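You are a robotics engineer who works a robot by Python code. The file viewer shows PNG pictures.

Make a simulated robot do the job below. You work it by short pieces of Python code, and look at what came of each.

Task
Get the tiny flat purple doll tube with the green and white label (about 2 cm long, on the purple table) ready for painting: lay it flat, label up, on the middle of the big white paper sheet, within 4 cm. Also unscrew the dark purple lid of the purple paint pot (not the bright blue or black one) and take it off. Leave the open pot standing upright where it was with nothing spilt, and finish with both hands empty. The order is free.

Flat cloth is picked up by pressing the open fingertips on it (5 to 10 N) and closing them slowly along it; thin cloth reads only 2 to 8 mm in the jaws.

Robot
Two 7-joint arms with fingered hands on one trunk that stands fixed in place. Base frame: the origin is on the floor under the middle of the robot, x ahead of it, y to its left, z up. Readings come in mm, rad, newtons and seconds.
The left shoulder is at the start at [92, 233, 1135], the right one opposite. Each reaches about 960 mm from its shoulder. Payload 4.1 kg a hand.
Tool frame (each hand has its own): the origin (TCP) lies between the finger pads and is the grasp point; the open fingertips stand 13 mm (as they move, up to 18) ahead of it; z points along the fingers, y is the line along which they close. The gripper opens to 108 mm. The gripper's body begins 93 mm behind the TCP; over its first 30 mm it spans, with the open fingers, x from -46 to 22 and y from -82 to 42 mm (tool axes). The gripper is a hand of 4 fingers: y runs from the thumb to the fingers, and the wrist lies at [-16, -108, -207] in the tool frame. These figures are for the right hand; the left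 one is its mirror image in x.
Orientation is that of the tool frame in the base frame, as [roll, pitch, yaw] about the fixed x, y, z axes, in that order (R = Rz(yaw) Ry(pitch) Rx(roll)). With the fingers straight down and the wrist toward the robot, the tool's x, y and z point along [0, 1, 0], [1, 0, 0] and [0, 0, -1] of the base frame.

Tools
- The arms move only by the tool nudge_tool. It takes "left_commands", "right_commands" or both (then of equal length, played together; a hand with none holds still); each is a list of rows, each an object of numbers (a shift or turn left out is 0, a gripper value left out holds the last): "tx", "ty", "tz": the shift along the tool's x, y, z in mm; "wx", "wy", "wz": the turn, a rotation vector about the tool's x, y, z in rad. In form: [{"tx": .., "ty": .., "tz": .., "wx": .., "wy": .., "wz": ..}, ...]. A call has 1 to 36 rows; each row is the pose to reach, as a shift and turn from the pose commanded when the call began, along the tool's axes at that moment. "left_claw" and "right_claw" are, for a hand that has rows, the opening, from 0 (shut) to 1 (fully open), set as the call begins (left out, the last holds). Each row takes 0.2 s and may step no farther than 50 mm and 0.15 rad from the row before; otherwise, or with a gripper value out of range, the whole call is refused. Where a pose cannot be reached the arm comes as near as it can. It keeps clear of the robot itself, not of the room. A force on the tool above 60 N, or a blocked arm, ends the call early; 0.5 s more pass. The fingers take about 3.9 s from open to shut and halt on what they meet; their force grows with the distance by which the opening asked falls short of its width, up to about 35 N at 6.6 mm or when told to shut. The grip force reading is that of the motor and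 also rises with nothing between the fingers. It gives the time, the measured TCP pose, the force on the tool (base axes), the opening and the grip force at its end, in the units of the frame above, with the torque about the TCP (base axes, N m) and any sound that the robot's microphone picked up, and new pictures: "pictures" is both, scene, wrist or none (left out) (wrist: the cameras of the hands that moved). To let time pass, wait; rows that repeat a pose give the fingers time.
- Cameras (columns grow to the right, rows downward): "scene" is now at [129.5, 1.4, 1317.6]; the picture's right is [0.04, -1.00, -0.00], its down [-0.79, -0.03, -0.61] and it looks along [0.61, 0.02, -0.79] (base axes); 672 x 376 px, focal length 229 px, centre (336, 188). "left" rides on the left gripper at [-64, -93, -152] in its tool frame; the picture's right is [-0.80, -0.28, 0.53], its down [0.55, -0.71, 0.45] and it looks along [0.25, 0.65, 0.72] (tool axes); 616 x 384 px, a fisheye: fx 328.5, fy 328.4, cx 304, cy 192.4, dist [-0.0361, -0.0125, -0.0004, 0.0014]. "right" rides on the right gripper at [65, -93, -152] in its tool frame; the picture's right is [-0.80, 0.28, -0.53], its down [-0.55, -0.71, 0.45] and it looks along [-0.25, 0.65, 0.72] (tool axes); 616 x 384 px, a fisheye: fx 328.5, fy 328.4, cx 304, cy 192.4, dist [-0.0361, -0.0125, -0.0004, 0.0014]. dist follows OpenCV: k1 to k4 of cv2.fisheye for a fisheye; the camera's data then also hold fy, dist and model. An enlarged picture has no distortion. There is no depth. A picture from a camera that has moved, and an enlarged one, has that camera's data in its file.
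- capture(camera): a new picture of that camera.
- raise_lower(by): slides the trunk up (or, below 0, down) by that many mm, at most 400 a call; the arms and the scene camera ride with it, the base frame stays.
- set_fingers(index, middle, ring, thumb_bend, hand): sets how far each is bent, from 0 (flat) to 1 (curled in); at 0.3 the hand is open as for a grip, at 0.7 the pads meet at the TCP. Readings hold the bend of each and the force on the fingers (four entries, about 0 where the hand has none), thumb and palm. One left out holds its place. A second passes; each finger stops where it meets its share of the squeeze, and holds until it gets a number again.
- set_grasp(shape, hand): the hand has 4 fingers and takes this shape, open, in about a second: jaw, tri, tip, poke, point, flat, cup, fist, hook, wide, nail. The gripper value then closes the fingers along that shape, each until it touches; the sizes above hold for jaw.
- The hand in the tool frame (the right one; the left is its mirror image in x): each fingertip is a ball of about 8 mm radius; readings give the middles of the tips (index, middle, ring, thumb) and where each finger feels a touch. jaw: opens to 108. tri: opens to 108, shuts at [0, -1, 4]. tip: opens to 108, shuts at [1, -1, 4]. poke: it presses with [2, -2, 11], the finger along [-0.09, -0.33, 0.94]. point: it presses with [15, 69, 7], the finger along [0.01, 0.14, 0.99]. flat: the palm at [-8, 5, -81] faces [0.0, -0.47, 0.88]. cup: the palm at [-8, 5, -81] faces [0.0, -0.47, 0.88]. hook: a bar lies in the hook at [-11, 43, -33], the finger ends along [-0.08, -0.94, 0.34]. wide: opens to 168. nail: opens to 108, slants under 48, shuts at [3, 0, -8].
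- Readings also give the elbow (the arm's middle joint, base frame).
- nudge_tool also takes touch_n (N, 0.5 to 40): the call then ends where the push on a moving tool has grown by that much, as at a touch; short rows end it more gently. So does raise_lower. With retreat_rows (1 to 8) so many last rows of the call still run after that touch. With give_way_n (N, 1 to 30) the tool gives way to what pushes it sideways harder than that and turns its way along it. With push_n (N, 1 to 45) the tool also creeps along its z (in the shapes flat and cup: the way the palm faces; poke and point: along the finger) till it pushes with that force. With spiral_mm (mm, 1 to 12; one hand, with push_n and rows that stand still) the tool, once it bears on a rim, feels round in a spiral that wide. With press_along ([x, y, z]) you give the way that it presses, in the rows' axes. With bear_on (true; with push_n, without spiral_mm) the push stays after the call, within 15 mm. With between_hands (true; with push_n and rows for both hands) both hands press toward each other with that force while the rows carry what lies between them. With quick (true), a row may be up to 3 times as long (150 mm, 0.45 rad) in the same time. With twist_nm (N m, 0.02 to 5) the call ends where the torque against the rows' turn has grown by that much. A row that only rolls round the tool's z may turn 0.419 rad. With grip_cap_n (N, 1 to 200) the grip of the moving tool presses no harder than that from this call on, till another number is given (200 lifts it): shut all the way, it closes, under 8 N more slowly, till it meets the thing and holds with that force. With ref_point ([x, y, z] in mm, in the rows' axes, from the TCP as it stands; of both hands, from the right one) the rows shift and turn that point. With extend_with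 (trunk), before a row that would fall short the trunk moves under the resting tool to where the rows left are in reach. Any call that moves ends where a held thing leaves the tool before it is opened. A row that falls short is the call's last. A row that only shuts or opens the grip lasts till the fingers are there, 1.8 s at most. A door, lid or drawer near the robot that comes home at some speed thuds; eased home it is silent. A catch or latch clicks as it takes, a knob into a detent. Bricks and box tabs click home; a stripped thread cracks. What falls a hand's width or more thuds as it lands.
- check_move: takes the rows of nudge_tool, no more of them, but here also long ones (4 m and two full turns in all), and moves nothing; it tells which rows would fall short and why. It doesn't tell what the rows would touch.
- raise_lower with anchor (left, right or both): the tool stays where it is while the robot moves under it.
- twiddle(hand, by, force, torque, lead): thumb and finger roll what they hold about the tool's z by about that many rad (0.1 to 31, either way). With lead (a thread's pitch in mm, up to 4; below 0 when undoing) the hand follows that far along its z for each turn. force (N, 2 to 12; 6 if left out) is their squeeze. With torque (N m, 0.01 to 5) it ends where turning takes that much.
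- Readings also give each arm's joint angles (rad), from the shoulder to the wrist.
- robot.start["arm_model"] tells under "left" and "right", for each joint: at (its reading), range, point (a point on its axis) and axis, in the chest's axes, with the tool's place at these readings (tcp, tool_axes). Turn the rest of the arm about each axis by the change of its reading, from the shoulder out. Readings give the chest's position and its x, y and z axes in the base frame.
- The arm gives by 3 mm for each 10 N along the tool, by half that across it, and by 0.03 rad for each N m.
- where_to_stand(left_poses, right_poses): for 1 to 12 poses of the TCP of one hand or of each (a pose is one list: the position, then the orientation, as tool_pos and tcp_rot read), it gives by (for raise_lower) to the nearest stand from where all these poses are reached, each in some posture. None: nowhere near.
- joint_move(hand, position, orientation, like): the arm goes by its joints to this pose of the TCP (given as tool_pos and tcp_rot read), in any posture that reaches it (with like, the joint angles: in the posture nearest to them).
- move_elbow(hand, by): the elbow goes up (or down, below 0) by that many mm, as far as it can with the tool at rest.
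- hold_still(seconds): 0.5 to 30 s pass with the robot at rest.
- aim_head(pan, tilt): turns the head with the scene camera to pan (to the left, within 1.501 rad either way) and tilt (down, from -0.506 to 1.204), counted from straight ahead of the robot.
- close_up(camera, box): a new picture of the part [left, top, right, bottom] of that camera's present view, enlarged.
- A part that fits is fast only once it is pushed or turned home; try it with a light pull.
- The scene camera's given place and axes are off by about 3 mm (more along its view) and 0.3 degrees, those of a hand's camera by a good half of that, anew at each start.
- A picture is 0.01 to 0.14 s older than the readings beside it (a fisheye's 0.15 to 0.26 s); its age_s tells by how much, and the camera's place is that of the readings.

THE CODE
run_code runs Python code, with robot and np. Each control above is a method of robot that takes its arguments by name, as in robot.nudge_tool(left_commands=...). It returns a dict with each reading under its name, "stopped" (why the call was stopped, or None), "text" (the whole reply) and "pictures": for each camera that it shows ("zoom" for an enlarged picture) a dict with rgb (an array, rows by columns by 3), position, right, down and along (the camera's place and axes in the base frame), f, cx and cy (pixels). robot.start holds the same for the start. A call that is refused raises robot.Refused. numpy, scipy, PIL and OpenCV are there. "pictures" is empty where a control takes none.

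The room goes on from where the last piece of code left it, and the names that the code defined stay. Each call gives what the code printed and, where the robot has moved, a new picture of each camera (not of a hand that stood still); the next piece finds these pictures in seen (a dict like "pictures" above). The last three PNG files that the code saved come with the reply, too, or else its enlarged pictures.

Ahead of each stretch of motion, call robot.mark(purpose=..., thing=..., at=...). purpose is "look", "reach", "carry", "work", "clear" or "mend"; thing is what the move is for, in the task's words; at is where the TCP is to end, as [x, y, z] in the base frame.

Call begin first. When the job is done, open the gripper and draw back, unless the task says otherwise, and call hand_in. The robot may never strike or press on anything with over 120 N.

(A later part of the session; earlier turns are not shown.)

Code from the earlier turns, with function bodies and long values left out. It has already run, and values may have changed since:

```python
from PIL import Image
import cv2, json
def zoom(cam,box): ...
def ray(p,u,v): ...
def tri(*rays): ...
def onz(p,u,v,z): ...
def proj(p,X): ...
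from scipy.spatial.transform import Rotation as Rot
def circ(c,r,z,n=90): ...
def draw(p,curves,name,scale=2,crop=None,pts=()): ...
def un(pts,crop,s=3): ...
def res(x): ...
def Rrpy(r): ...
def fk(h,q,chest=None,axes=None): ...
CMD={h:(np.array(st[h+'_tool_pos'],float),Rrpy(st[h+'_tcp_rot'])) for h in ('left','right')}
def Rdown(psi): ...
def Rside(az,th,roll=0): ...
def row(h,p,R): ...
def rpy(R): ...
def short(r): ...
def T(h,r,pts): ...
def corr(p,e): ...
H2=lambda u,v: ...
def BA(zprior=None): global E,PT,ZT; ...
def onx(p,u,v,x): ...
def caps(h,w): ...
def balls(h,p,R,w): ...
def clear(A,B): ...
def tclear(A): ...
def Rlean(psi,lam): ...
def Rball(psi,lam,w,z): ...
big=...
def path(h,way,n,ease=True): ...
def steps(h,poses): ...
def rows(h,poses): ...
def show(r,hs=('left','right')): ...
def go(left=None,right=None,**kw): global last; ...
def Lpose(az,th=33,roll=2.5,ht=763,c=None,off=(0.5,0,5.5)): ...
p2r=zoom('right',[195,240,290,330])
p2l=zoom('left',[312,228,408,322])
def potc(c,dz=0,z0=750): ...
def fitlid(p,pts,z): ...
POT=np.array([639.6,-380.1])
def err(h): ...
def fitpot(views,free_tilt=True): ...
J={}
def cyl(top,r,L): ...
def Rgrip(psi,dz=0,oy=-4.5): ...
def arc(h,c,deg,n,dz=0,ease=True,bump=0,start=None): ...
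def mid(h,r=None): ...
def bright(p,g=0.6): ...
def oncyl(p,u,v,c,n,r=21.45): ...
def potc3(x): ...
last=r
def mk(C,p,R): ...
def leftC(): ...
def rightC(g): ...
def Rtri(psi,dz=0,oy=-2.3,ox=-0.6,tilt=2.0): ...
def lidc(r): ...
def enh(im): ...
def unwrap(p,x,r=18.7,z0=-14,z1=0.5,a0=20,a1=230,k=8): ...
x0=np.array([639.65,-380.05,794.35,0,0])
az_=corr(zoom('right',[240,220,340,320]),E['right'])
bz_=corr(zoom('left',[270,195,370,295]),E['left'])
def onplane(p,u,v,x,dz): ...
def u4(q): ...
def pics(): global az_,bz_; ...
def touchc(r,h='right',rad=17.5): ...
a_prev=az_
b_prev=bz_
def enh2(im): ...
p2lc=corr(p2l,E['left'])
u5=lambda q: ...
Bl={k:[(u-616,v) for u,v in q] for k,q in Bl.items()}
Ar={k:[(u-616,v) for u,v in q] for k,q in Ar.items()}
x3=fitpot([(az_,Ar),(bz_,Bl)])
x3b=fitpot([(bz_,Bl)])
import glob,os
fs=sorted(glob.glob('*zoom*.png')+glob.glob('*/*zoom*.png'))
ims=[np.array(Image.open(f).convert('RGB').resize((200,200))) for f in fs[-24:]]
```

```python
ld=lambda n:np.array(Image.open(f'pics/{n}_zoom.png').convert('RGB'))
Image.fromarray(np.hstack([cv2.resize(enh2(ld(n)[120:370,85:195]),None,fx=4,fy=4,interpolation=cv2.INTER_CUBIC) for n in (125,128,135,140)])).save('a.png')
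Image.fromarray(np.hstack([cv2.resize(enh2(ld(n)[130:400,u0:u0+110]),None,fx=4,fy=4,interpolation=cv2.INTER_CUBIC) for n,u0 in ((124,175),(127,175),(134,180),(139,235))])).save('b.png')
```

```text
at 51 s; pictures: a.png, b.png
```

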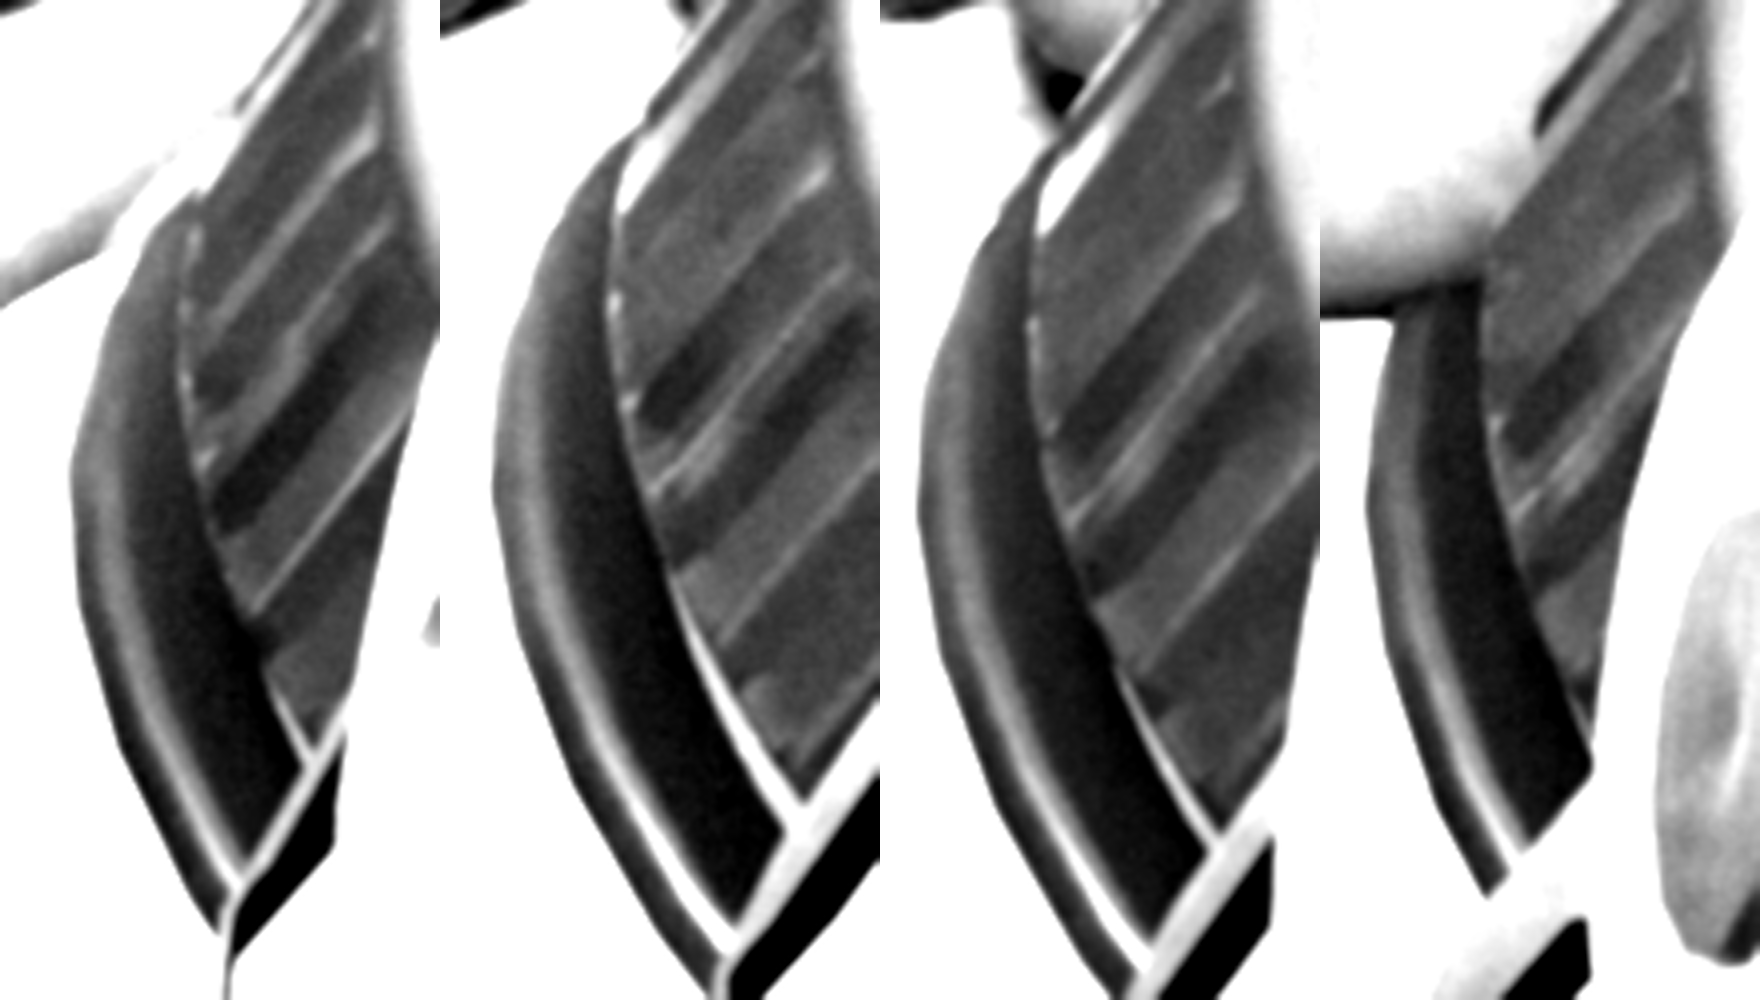

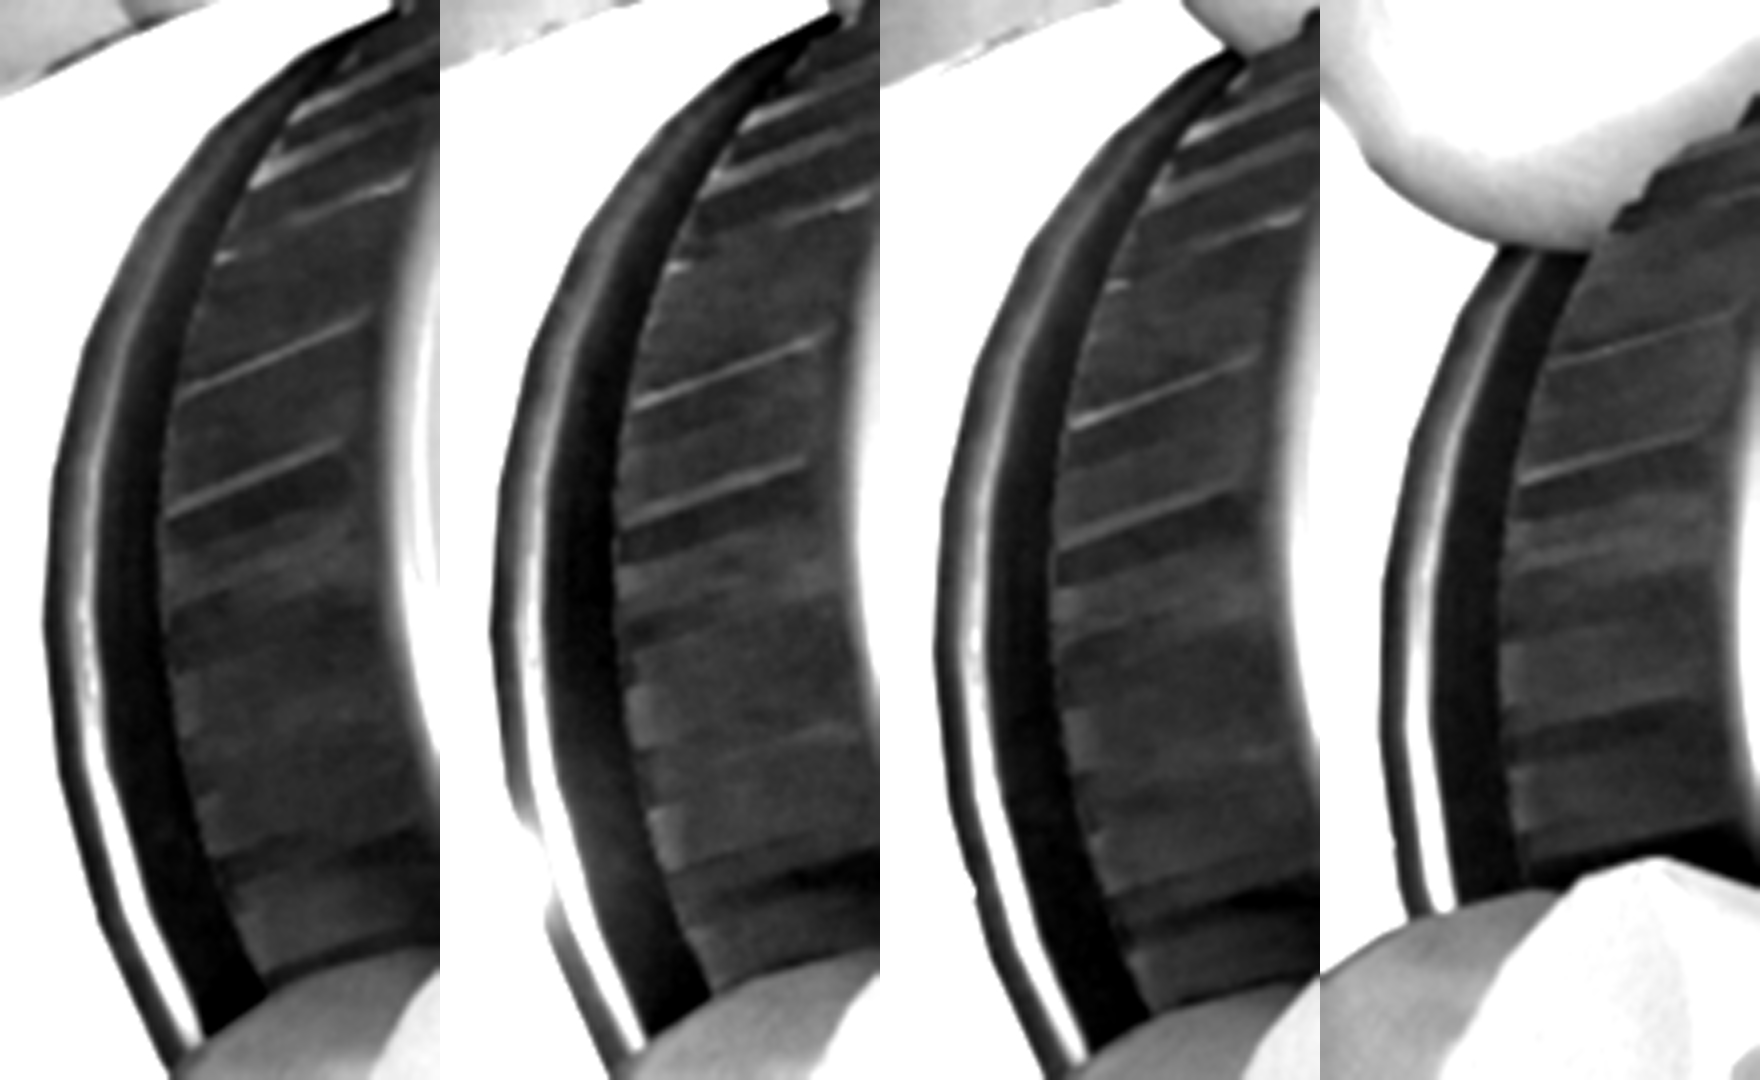

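```python
p0,R0=CMD['right']
robot.mark(purpose='work',thing='dark purple lid',at=[642,-388,815])
r=go(right=[(p0+[0,0,3.5],R0),(p0+[0,0,4.5],R0),(p0+[0,-1,5.5],R0),(p0+[0,-2,7],R0)],right_claw=0.47)
CMD['right']=(np.array(r['right_tool_pos']),Rrpy(r['right_tcp_rot']))
if max(r['right_finger forces'])<2:
    p0,R0=CMD['right']
    r=go(right=path('right',[(p0+[0,-3,12],Rdown(-14)),([643,-390,815],Rdown(-47))],7))
a_prev=az_;b_prev=bz_
az_=corr(zoom('right',[220,220,330,330]),E['right']);bz_=corr(zoom('left',[270,195,370,295]),E['left'])
draw(bright(az_),[],'a.png',2,[20,20,600,600]);draw(bright(bz_),[],'b.png',2,[20,20,600,600])
print(T('left',last,[t for t in last['left_touch'] if t]))
```

```text
t 52.1 stopped None {'left_touch': [[-1.3, 15.1, -0.1], [7.9, -3.0, -27.2], None, [2.5, -23.8, -2.6]], 'right_touch': [[13.0, 26.7, 6.2], None, None, [0.5, -32.6, 11.5]], "right joints allow a turn about the tool's z of": [2.094, -0.524]}
  left [648.1, -392.3, 765.0] [3.077, 0.993, 1.728] F [3.3, -1.1, -0.9] T [-0.16, 0.23, -0.04] w 30.4 g 33.3 ff [21.0, 22.7, 0.1, 0.1, 23.2, 0.1] tips [-2.2, 17.6, 3.8] [2.2, -28.2, 2.9]
  right [643.8, -380.8, 794.7] [-3.108, -0.004, 1.45] F [-4.0, 0.1, 6.8] T [0.08, -0.06, -0.01] w 47.2 g 0.0 ff [0.0, 0.0, 0.0, 0.1, 0.0, 0.1] tips [8.7, 22.9, 1.8] [-1.7, -28.7, 2.4]
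t 54.0 stopped None {'left_touch': [[-2.4, 13.9, 0.9], [8.3, -2.7, -28.3], None, [2.9, -25.2, -3.1]], "right joints allow a turn about the tool's z of": [1.396, -1.222]}
  left [647.2, -393.0, 765.9] [3.074, 0.992, 1.724] F [0.8, 0.1, -0.6] T [0.0, 0.0, -0.01] w 29.8 g 36.2 ff [25.0, 22.8, 0.0, 0.0, 25.0, 0.0] tips [-2.6, 17.3, 4.1] [2.2, -28.2, 2.9]
  right [641.8, -391.6, 813.0] [-3.141, 0.0, 0.749] F [-0.4, -0.9, 0.7] T [0.0, 0.0, 0.01] w 52.2 g 0.1 ff [0.1, 0.1, 0.1, 0.0, 0.1, 0.1] tips [9.8, 34.8, 3.7] [-3.2, -33.3, 3.3]
[[ 661.161 -392.138  767.931]
 [ 638.372 -366.007  774.297]
 [ 621.725 -394.15   764.233]]
at 54 s; pictures: scene, right, a.png, b.png
```

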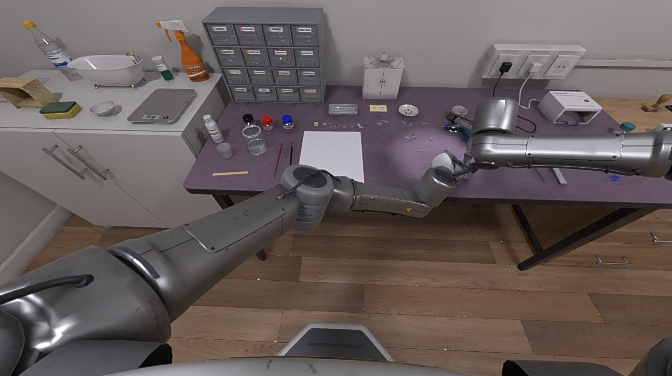

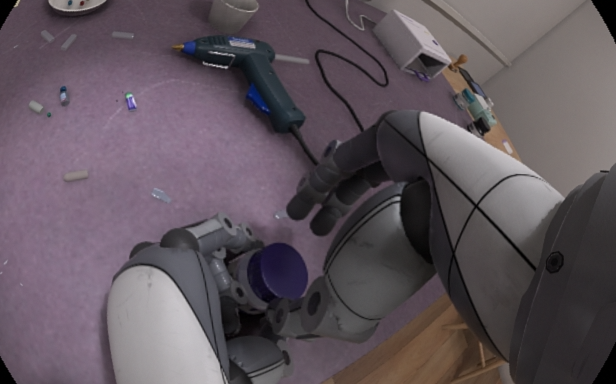

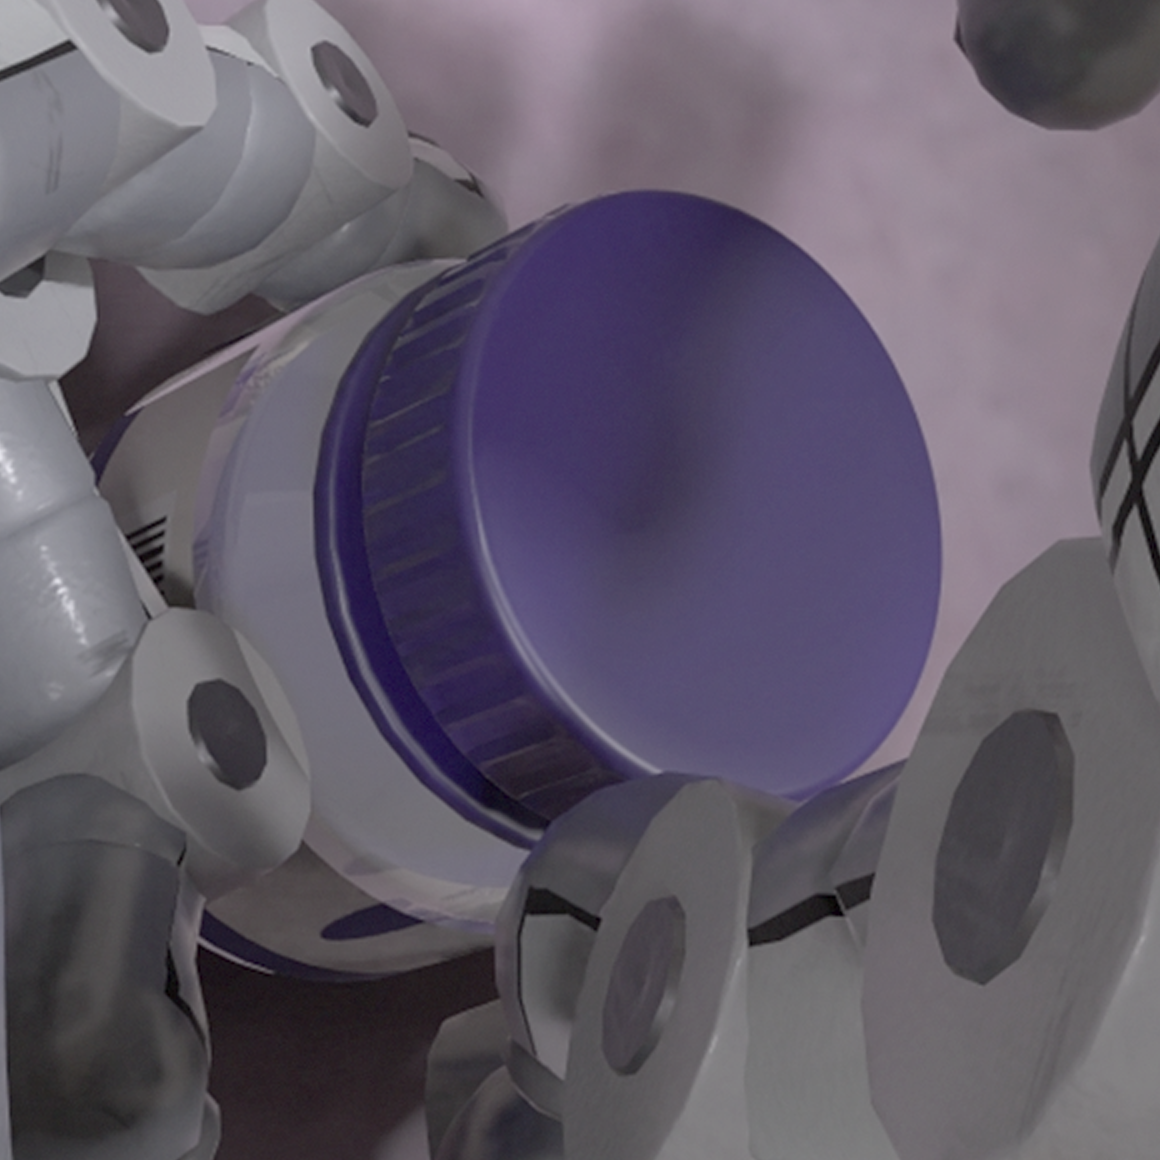

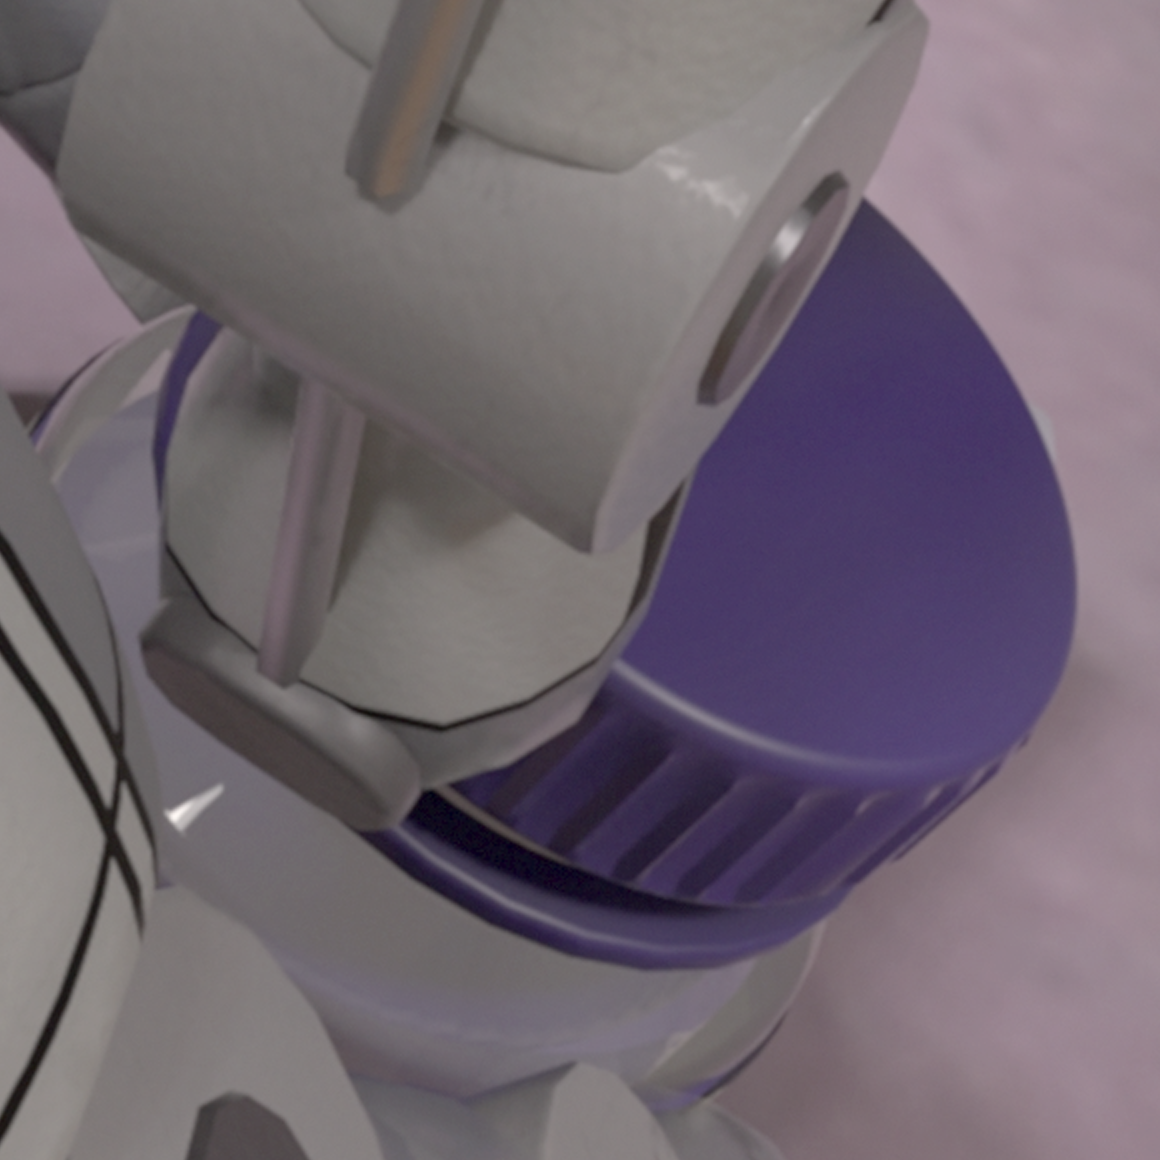

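```python
Ar={'top':un([(650,190),(560,215),(490,290),(457,420),(470,560),(530,685),(620,765),(760,225),(860,325),(925,460),(941,580),(905,715),(850,773)],(20,20),2),
    'lb':un([(395,340),(368,420),(365,540),(400,655),(470,760),(545,820)],(20,20),2),
    'lt':un([(440,258),(330,295),(240,380),(198,490),(196,590),(330,865),(420,920),(480,932)],(20,20),2)}
Bl={'top':un([(865,202),(960,300),(1035,420),(1076,570),(1055,700),(980,768),(850,785),(720,745),(625,685)],(20,20),2),
    'lb':un([(445,790),(540,848),(640,888),(750,907),(830,895)],(20,20),2),
    'lt':un([(170,312),(90,362),(35,430),(700,1102),(770,1040),(820,940)],(20,20),2)}
x4=fitpot([(az_,Ar),(bz_,Bl)]);x4b=fitpot([(bz_,Bl)])
print('drip',oncyl(az_,*un([(322,935)],(20,20),2)[0],x4[:3],[x4[3],x4[4],1]),'barcode',oncyl(az_,*un([(166,518)],(20,20),2)[0],x4[:3],[x4[3],x4[4],1]))
p2rc=corr(p2r,E['right'])
print('init drip',oncyl(p2rc,*un([(390,843)],(60,60),2)[0],x0[:3],[0,0,1]),'barcode',oncyl(p2rc,*un([(171,481)],(60,60),2)[0],x0[:3],[0,0,1]))
Image.fromarray(cv2.resize(enh(bz_['rgb'][380:520,190:470]),None,fx=5,fy=5,interpolation=cv2.INTER_CUBIC)).save('b.png')
```

```text
[ 639.001 -389.672  797.947   -0.046   -0.111   18.395] 0.733603754672642
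[ 639.605 -392.102  797.168   -0.063   -0.164   18.515] 0.17919990722240578
drip (np.float64(137.3961422072064), np.float64(-32.976980216874516)) barcode (np.float64(59.41839560745868), np.float64(-28.449664710763244))
init drip (np.float64(119.28056362979463), np.float64(-31.348445392770486)) barcode (np.float64(41.740785336211), np.float64(-27.241277884557235))
at 54 s; pictures: b.png
```

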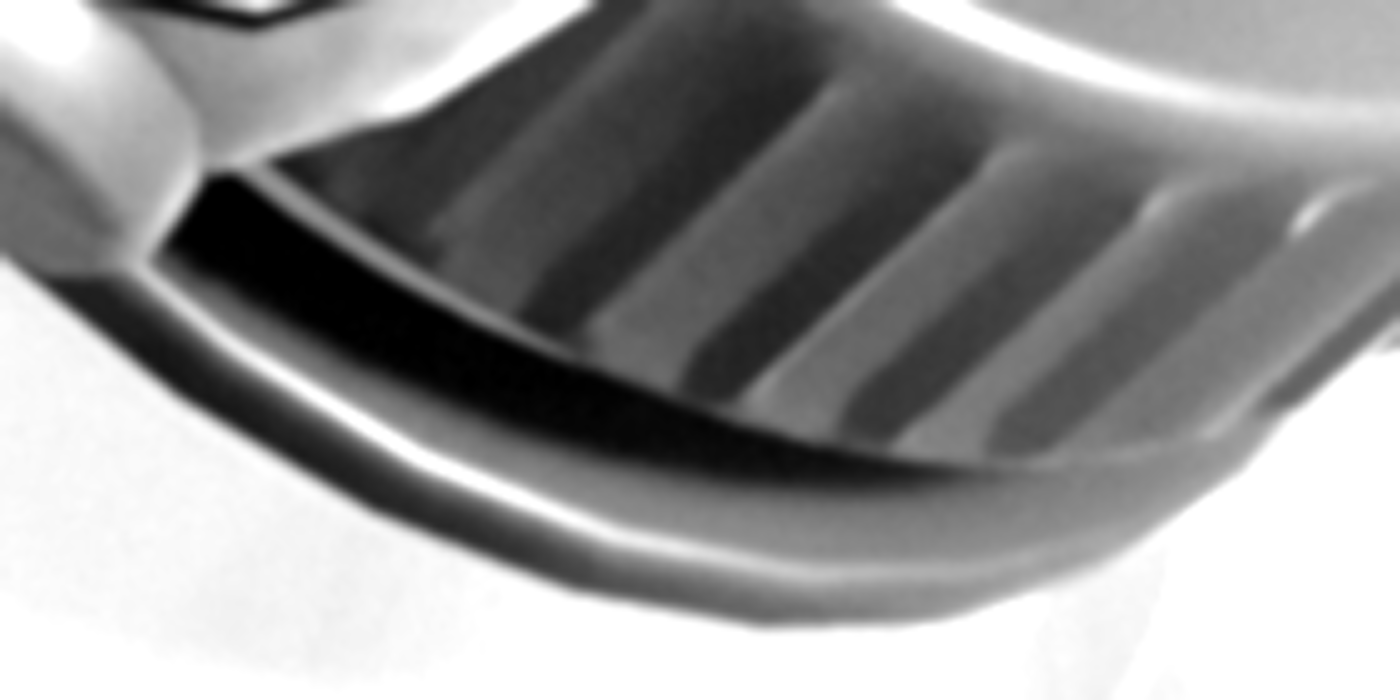

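```python
u6=lambda q:un(q,(190,380),5)
for xx in (x4b,):
  for dz in (-12.6,-13.2):
    print('now v',[onplane(bz_,*q,xx,dz) for q in u6([(237,347),(420,460),(615,537),(805,575),(975,567)])],'r',[onplane(bz_,*q,xx,-9.9) for q in u6([(435,268),(583,347),(737,408),(893,448),(1048,460)])])
    print('init v',[onplane(p2lc,*q,x0,dz) for q in u5([(425,383),(572,473),(730,543),(880,573),(1020,578)])])
Bi={'top':un([(660,3),(790,92),(890,200),(953,370),(920,475),(800,510),(660,485),(500,388),(400,255),(352,110),(392,8)],(60,60),2),
    'lb':un([(275,230),(310,360),(400,480),(520,565),(640,612),(760,610)],(60,60),2),'lt':un([(127,330),(150,470),(230,612),(350,722),(480,785),(620,803),(740,745)],(60,60),2)}
xi=fitpot([(p2lc,Bi)])
print('init v',[onplane(p2lc,*q,xi,-12.6) for q in u5([(425,383),(572,473),(730,543),(880,573),(1020,578)])],'r',[onplane(p2lc,*q,xi,-9.9) for q in u5([(530,292),(648,362),(772,415),(903,455)])])
```

```text
now v [(154.6, 19.2), (165.1, 19.2), (176.2, 19.1), (187.5, 18.9), (198.7, 18.7)] r [(160.0, 18.0), (168.9, 18.0), (178.2, 18.0), (187.9, 18.1), (198.0, 18.3)]
init v [(145.9, 18.8), (156.8, 18.9), (168.1, 19.0), (179.2, 18.8), (190.4, 18.7)]
now v [(155.1, 18.6), (166.0, 18.6), (177.5, 18.6), (189.1, 18.6), (200.6, 18.5)] r [(160.0, 18.0), (168.9, 18.0), (178.2, 18.0), (187.9, 18.1), (198.0, 18.3)]
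init v [(146.2, 18.2), (157.5, 18.3), (169.2, 18.4), (180.7, 18.4), (192.2, 18.4)]
[ 640.233 -380.657  793.641   -0.003   -0.001   18.596] 0.15831212858391316
init v [(145.8, 18.9), (156.7, 18.9), (168.1, 19.0), (179.3, 18.9), (190.5, 18.8)] r [(148.1, 17.6), (157.5, 17.6), (167.0, 17.7), (177.2, 17.8)]
at 54 s; pictures: none, as the robot has not moved
```

```python
n=np.array([-0.055,-0.14,1]);n/=np.linalg.norm(n);top=np.array([639.3,-390.9,797.5]);base=top-44.5*n
Q=Rot.align_vectors([[0,0,1]],[n])[0].as_matrix();nb=np.array([*POT,753.0])
pt=np.array(last['left_tool_pos']);Rt=Rrpy(last['left_tcp_rot'])
for k,(p,uv,xx) in dict(idip=(az_,(343,83),-10.5),mdip=(az_,(228,733),2.5)).items():
    J[k]=onx(p,*un([uv],(20,20),2)[0],xx);print(k,J[k])
ptn,Rtn=nb+Q@(pt-base),Q@Rt
Ltgt=(ptn-err('left'),Q@CMD['left'][1])
print(ptn,Rtn,tclear(balls('left',ptn,Rtn,40)),(ptn+np.array([[28,17,-42],[27.5,-8,-50]])@Rtn.T))
LID=np.array([*POT,793.3])
AL=mk(leftC(),ptn,Rtn);AB=balls('left',ptn,Rtn,40)
for psi in range(-125,31,10):
    print(psi,'closed',clear(AL,mk(rightC(0),*Rtri(psi,tilt=0))),'open',clear(AL,mk(rightC(4),*Rtri(psi,tilt=0))),'big',clear(AB,big(balls('right',*Rtri(psi,tilt=0),45)))[:2])
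L=path('left',[Ltgt],5);Rr=path('right',[(Rtri(-75,tilt=0)[0]+[0,0,17],Rdown(-75))],5)
print(short(robot.check_move(left_commands=rows('left',L),right_commands=rows('right',Rr))))
```

```text
idip [-10.5    27.109  -8.912]
mdip [  2.5    -2.817 -37.172]
[ 645.778 -386.584  766.113] [[-0.131  0.977  0.167]
 [ 0.42   0.208 -0.884]
 [-0.898 -0.045 -0.437]] (-5.0, 'rprox') [[ 651.696 -334.192  758.564]
 [ 625.994 -332.522  763.649]]
-125 closed (5.9, 'imid', 'tnail') open (3.8, 'imid', 'tnail') big (23.9, 'palm1')
-115 closed (5.2, 'mmid', 'tnail') open (5.4, 'mmid', 'tnail') big (21.8, 'palm1')
-105 closed (4.4, 'mmid', 'tnail') open (4.8, 'mmid', 'tnail') big (21.0, 'palm1')
-95 closed (3.3, 'mtip', 'tnail') open (3.0, 'mtip', 'tnail') big (21.3, 'palm1')
-85 closed (3.1, 'mtip', 'tnail') open (1.5, 'mtip', 'tnail') big (22.4, 'palm1')
-75 closed (3.3, 'mtip', 'tnail') open (1.8, 'mtip', 'tnail') big (21.6, 'tmeta')
-65 closed (3.2, 'mtip', 'tnail') open (1.6, 'mtip', 'tnail') big (19.9, 'tmeta')
-55 closed (4.6, 'mtip', 'tnail') open (2.9, 'mtip', 'tnail') big (18.3, 'cam')
-45 closed (2.9, 'tmid', 'tnail') open (0.9, 'tmid', 'tnail') big (18.3, 'cam')
-35 closed (0.3, 'tmid', 'tnail') open (-2.2, 'tmid', 'tnail') big (21.4, 'tmeta')
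-25 closed (-0.0, 'tmid', 'tnail') open (-2.2, 'tmid', 'tnail') big (23.5, 'tmeta')
-15 closed (0.2, 'tmid', 'tnail') open (-2.3, 'tmid', 'tnail') big (16.4, 'cam')
-5 closed (0.2, 'tmid', 'tnail') open (-1.8, 'tmid', 'tnail') big (10.6, 'cam')
5 closed (1.2, 'tmid', 'tnail') open (0.0, 'tmid', 'tnail') big (13.1, 'cam')
15 closed (3.1, 'tmid', 'tnail') open (2.9, 'tmid', 'tnail') big (22.9, 'cam')
25 closed (6.0, 'ttip', 'tnail') open (5.2, 'imid', 'itip') big (23.4, 'iprox')
{}
at 54 s; pictures: scene
```

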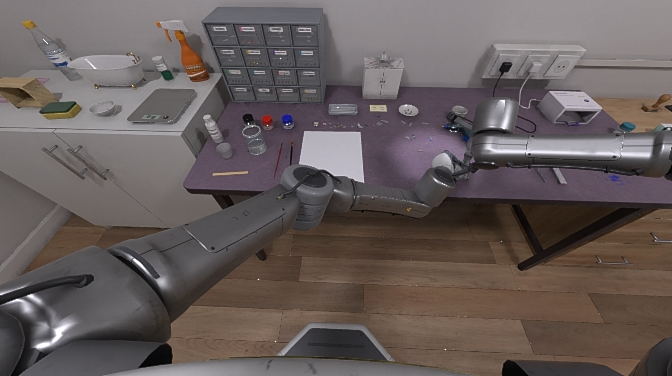

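```python
Ltgt=(Ltgt[0]+[0,0,1],Ltgt[1]);LID=np.array([*POT,794.3])
L=path('left',[Ltgt],7);Rr=path('right',[(Rtri(-95,tilt=0)[0]+[0,0,18],Rdown(-95))],7)
print(steps('right',Rr));c=short(robot.check_move(left_commands=rows('left',L),right_commands=rows('right',Rr)));print(c)
cl=[clear(balls('left',*a,40),balls('right',*b,52))[0] for a,b in zip(L,Rr)];print(cl)
robot.mark(purpose='mend',thing='purple paint pot',at=[float(v) for v in ptn])
if not c and min(cl)>0:
    r=go(L,Rr,grip_cap_n=200)
    az_=corr(zoom('right',[220,220,330,330]),E['right']);bz_=corr(zoom('left',[270,195,370,295]),E['left'])
    xx=np.array([*POT,798.5,0,0])
    draw(bright(az_),potc3(xx),'a.png',2,[20,20,600,600]);draw(bright(bz_),potc3(xx),'b.png',2,[20,20,600,600])
    print(T('left',last,[t for t in last['left_touch'] if t]),err('left'),err('right'),r['left_joint angles'])
```

```text
(np.float64(1.4530567445780875), np.float64(0.14898903935391805))
{}
[-0.2, 0.8, 3.0, 6.1, 9.8, 13.2, 13.6]
at 54 s; pictures: scene
```

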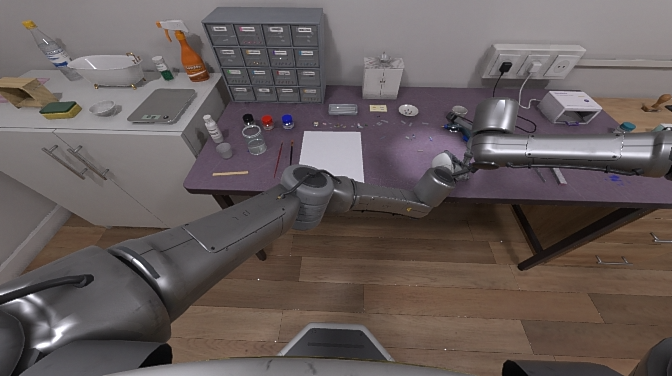

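```python
r=go(L,Rr,grip_cap_n=200)
az_=corr(zoom('right',[220,220,330,330]),E['right']);bz_=corr(zoom('left',[270,195,370,295]),E['left'])
xx=np.array([*POT,798.5,0,0])
draw(bright(az_),potc3(xx),'a.png',2,[20,20,600,600]);draw(bright(bz_),potc3(xx),'b.png',2,[20,20,600,600])
print(T('left',last,[t for t in last['left_touch'] if t]),err('left'),err('right'),r['left_joint angles'])
```

```text
t 56.0 stopped None {'left_touch': [[-2.5, 13.3, 1.1], [7.8, -4.8, -26.6], [37.5, 20.4, -35.8], [3.0, -24.7, -2.4]], "left joints allow a turn about the tool's z of": [0.175, -0.698], "right joints allow a turn about the tool's z of": [0.524, -2.094]}
  left [644.3, -385.7, 768.3] [-3.047, 1.11, 1.863] F [1.6, -0.8, 6.4] T [0.34, -0.11, -0.09] w 30.3 g 41.7 ff [26.9, 25.6, 7.2, 0.0, 23.6, 0.0] tips [-4.1, 16.3, 3.5] [1.9, -29.3, 3.6]
  right [639.8, -381.7, 813.6] [-3.139, -0.002, -0.088] F [-0.2, -0.6, 0.3] T [0.01, -0.01, 0.01] w 52.2 g 0.0 ff [0.0, 0.0, 0.0, 0.1, 0.0, 0.0] tips [9.8, 34.8, 3.7] [-3.2, -33.3, 3.3]
[[ 657.807 -384.997  769.494]
 [ 634.181 -359.929  773.29 ]
 [ 653.484 -333.991  749.702]
 [ 619.367 -387.39   767.713]] [1.502 2.35  2.215] [-0.197  0.744 -2.2  ] [1.119, -0.154, -1.555, 0.88, -0.253, -0.609, 3.012]
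at 56 s; pictures: scene, right, left, a.png, b.png
```

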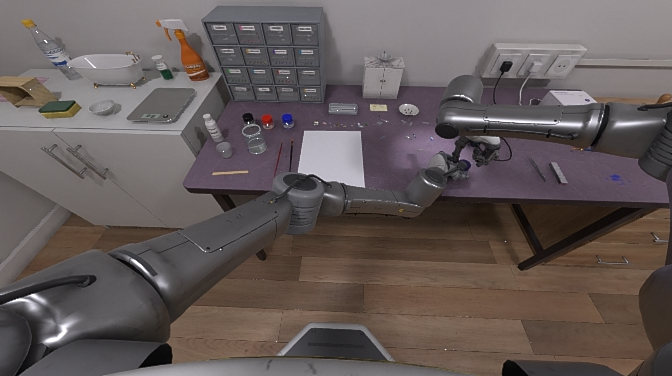

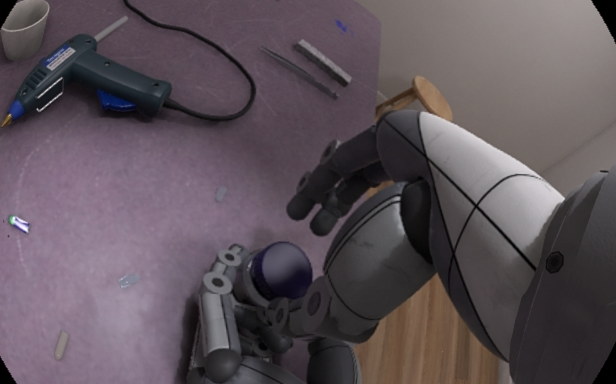

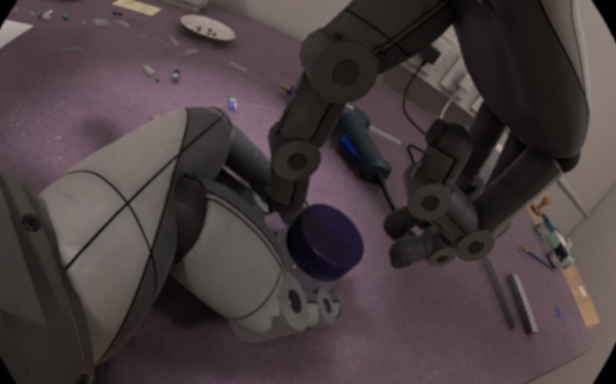

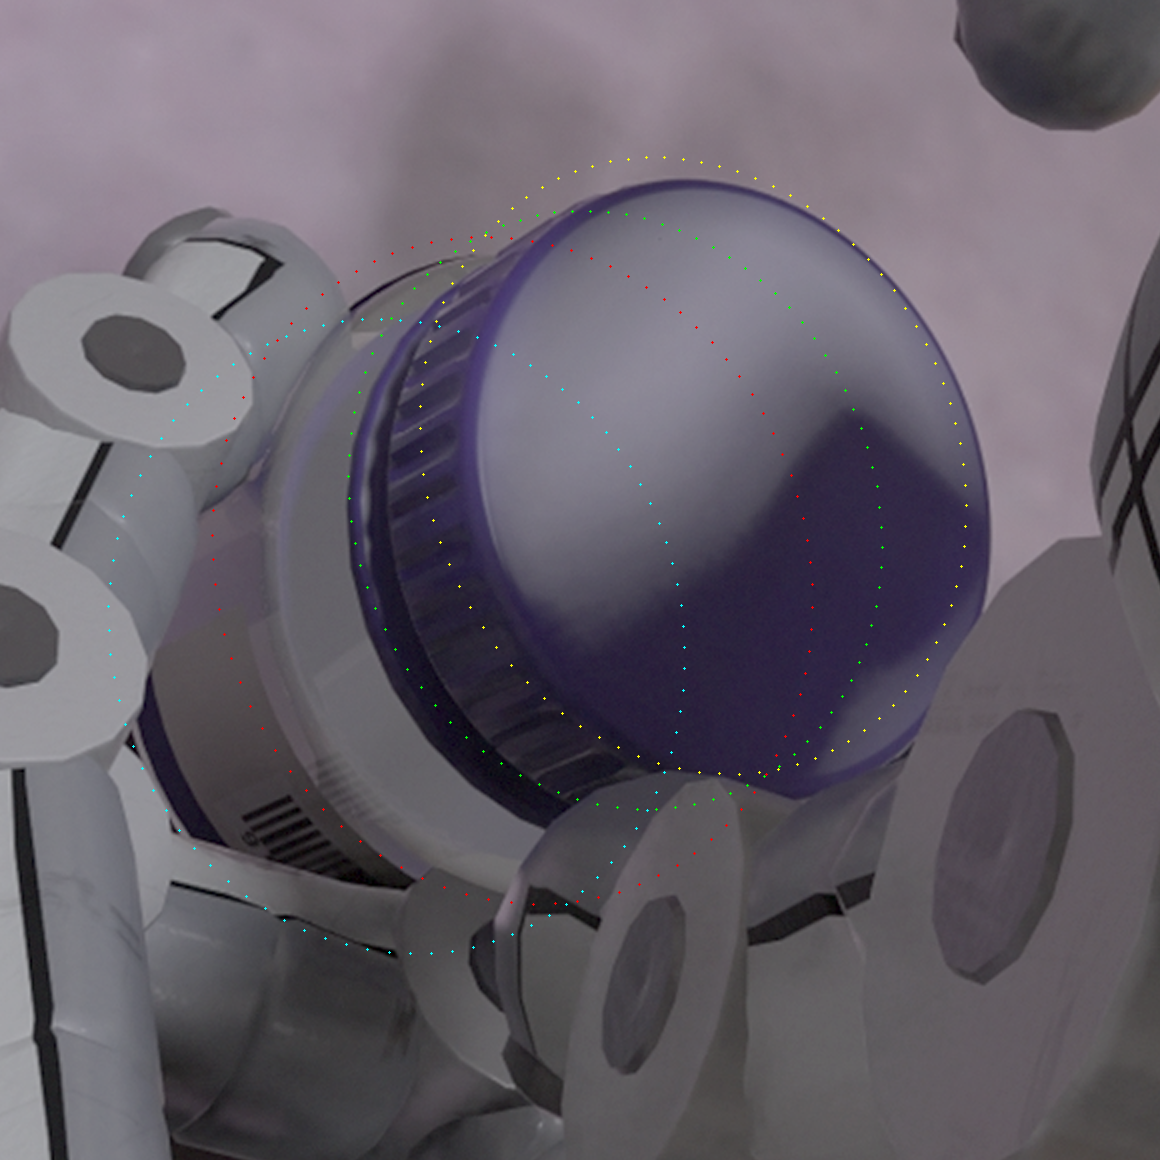

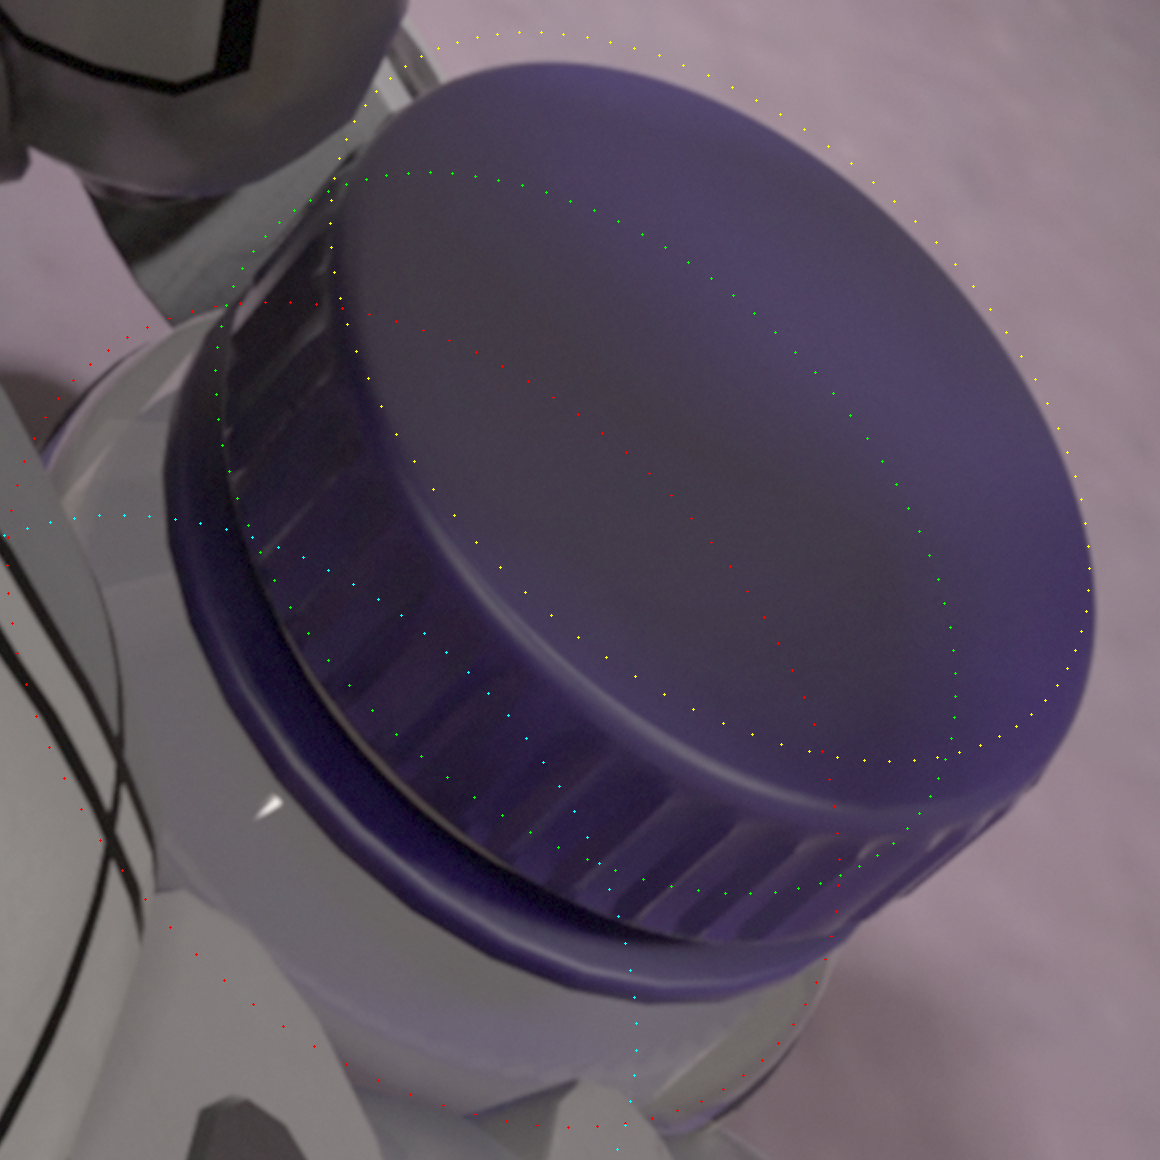

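```python
robot.mark(purpose='mend',thing='purple paint pot',at=[float(v) for v in last['left_tool_pos']])
r=robot.set_fingers(index=0.75,thumb_bend=0.7,hand='left');last=r;show(r)
print(r['left_fingertips'],r['left_bend'])
az_=corr(zoom('right',[220,220,330,330]),E['right']);bz_=corr(zoom('left',[270,195,370,295]),E['left'])
draw(bright(az_),[],'a.png',2,[20,20,600,600]);draw(bright(bz_),[],'b.png',2,[20,20,600,600])
print(T('left',last,[t for t in last['left_touch'] if t]))
```

```text
t 56.8 stopped None {'left_mean force': [1.02, -0.46, 6.84], 'left_touch': [[-9.3, 14.7, 2.0], [7.8, -3.6, -22.4], [37.2, 20.1, -36.4], [1.0, -23.4, -0.3]], 'right_mean force': [-0.06, -0.2, 0.2]}
  left [644.6, -385.7, 768.3] [-3.047, 1.11, 1.863] F [0.7, -0.3, 7.0] T [0.35, -0.06, -0.04] w 33.8 g 24.8 ff [15.7, 16.9, 6.8, 0.0, 9.9, 0.0] tips [-11.2, 17.6, 5.1] [2.5, -29.4, 6.8]
  right [639.4, -381.6, 813.4] [-3.139, 0.0, -0.086] F [-0.5, -1.1, -0.1] T [0.02, 0.02, -0.03] w 52.2 g 0.1 ff [0.1, 0.0, 0.1, 0.0, 0.0, 0.0] tips [9.8, 34.8, 3.7] [-3.2, -33.3, 3.3]
[[-11.2, 17.6, 5.1], [10.8, -15.2, -42.8], [27.5, -6.5, -68.5], [2.5, -29.4, 6.8]] [0.61, 0.9, 1.0, 0.69]
[[ 660.496 -388.398  775.127]
 [ 636.353 -363.383  771.381]
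 [ 653.429 -333.652  750.249]
 [ 621.544 -389.825  768.52 ]]
at 57 s; pictures: scene, left, a.png, b.png
```

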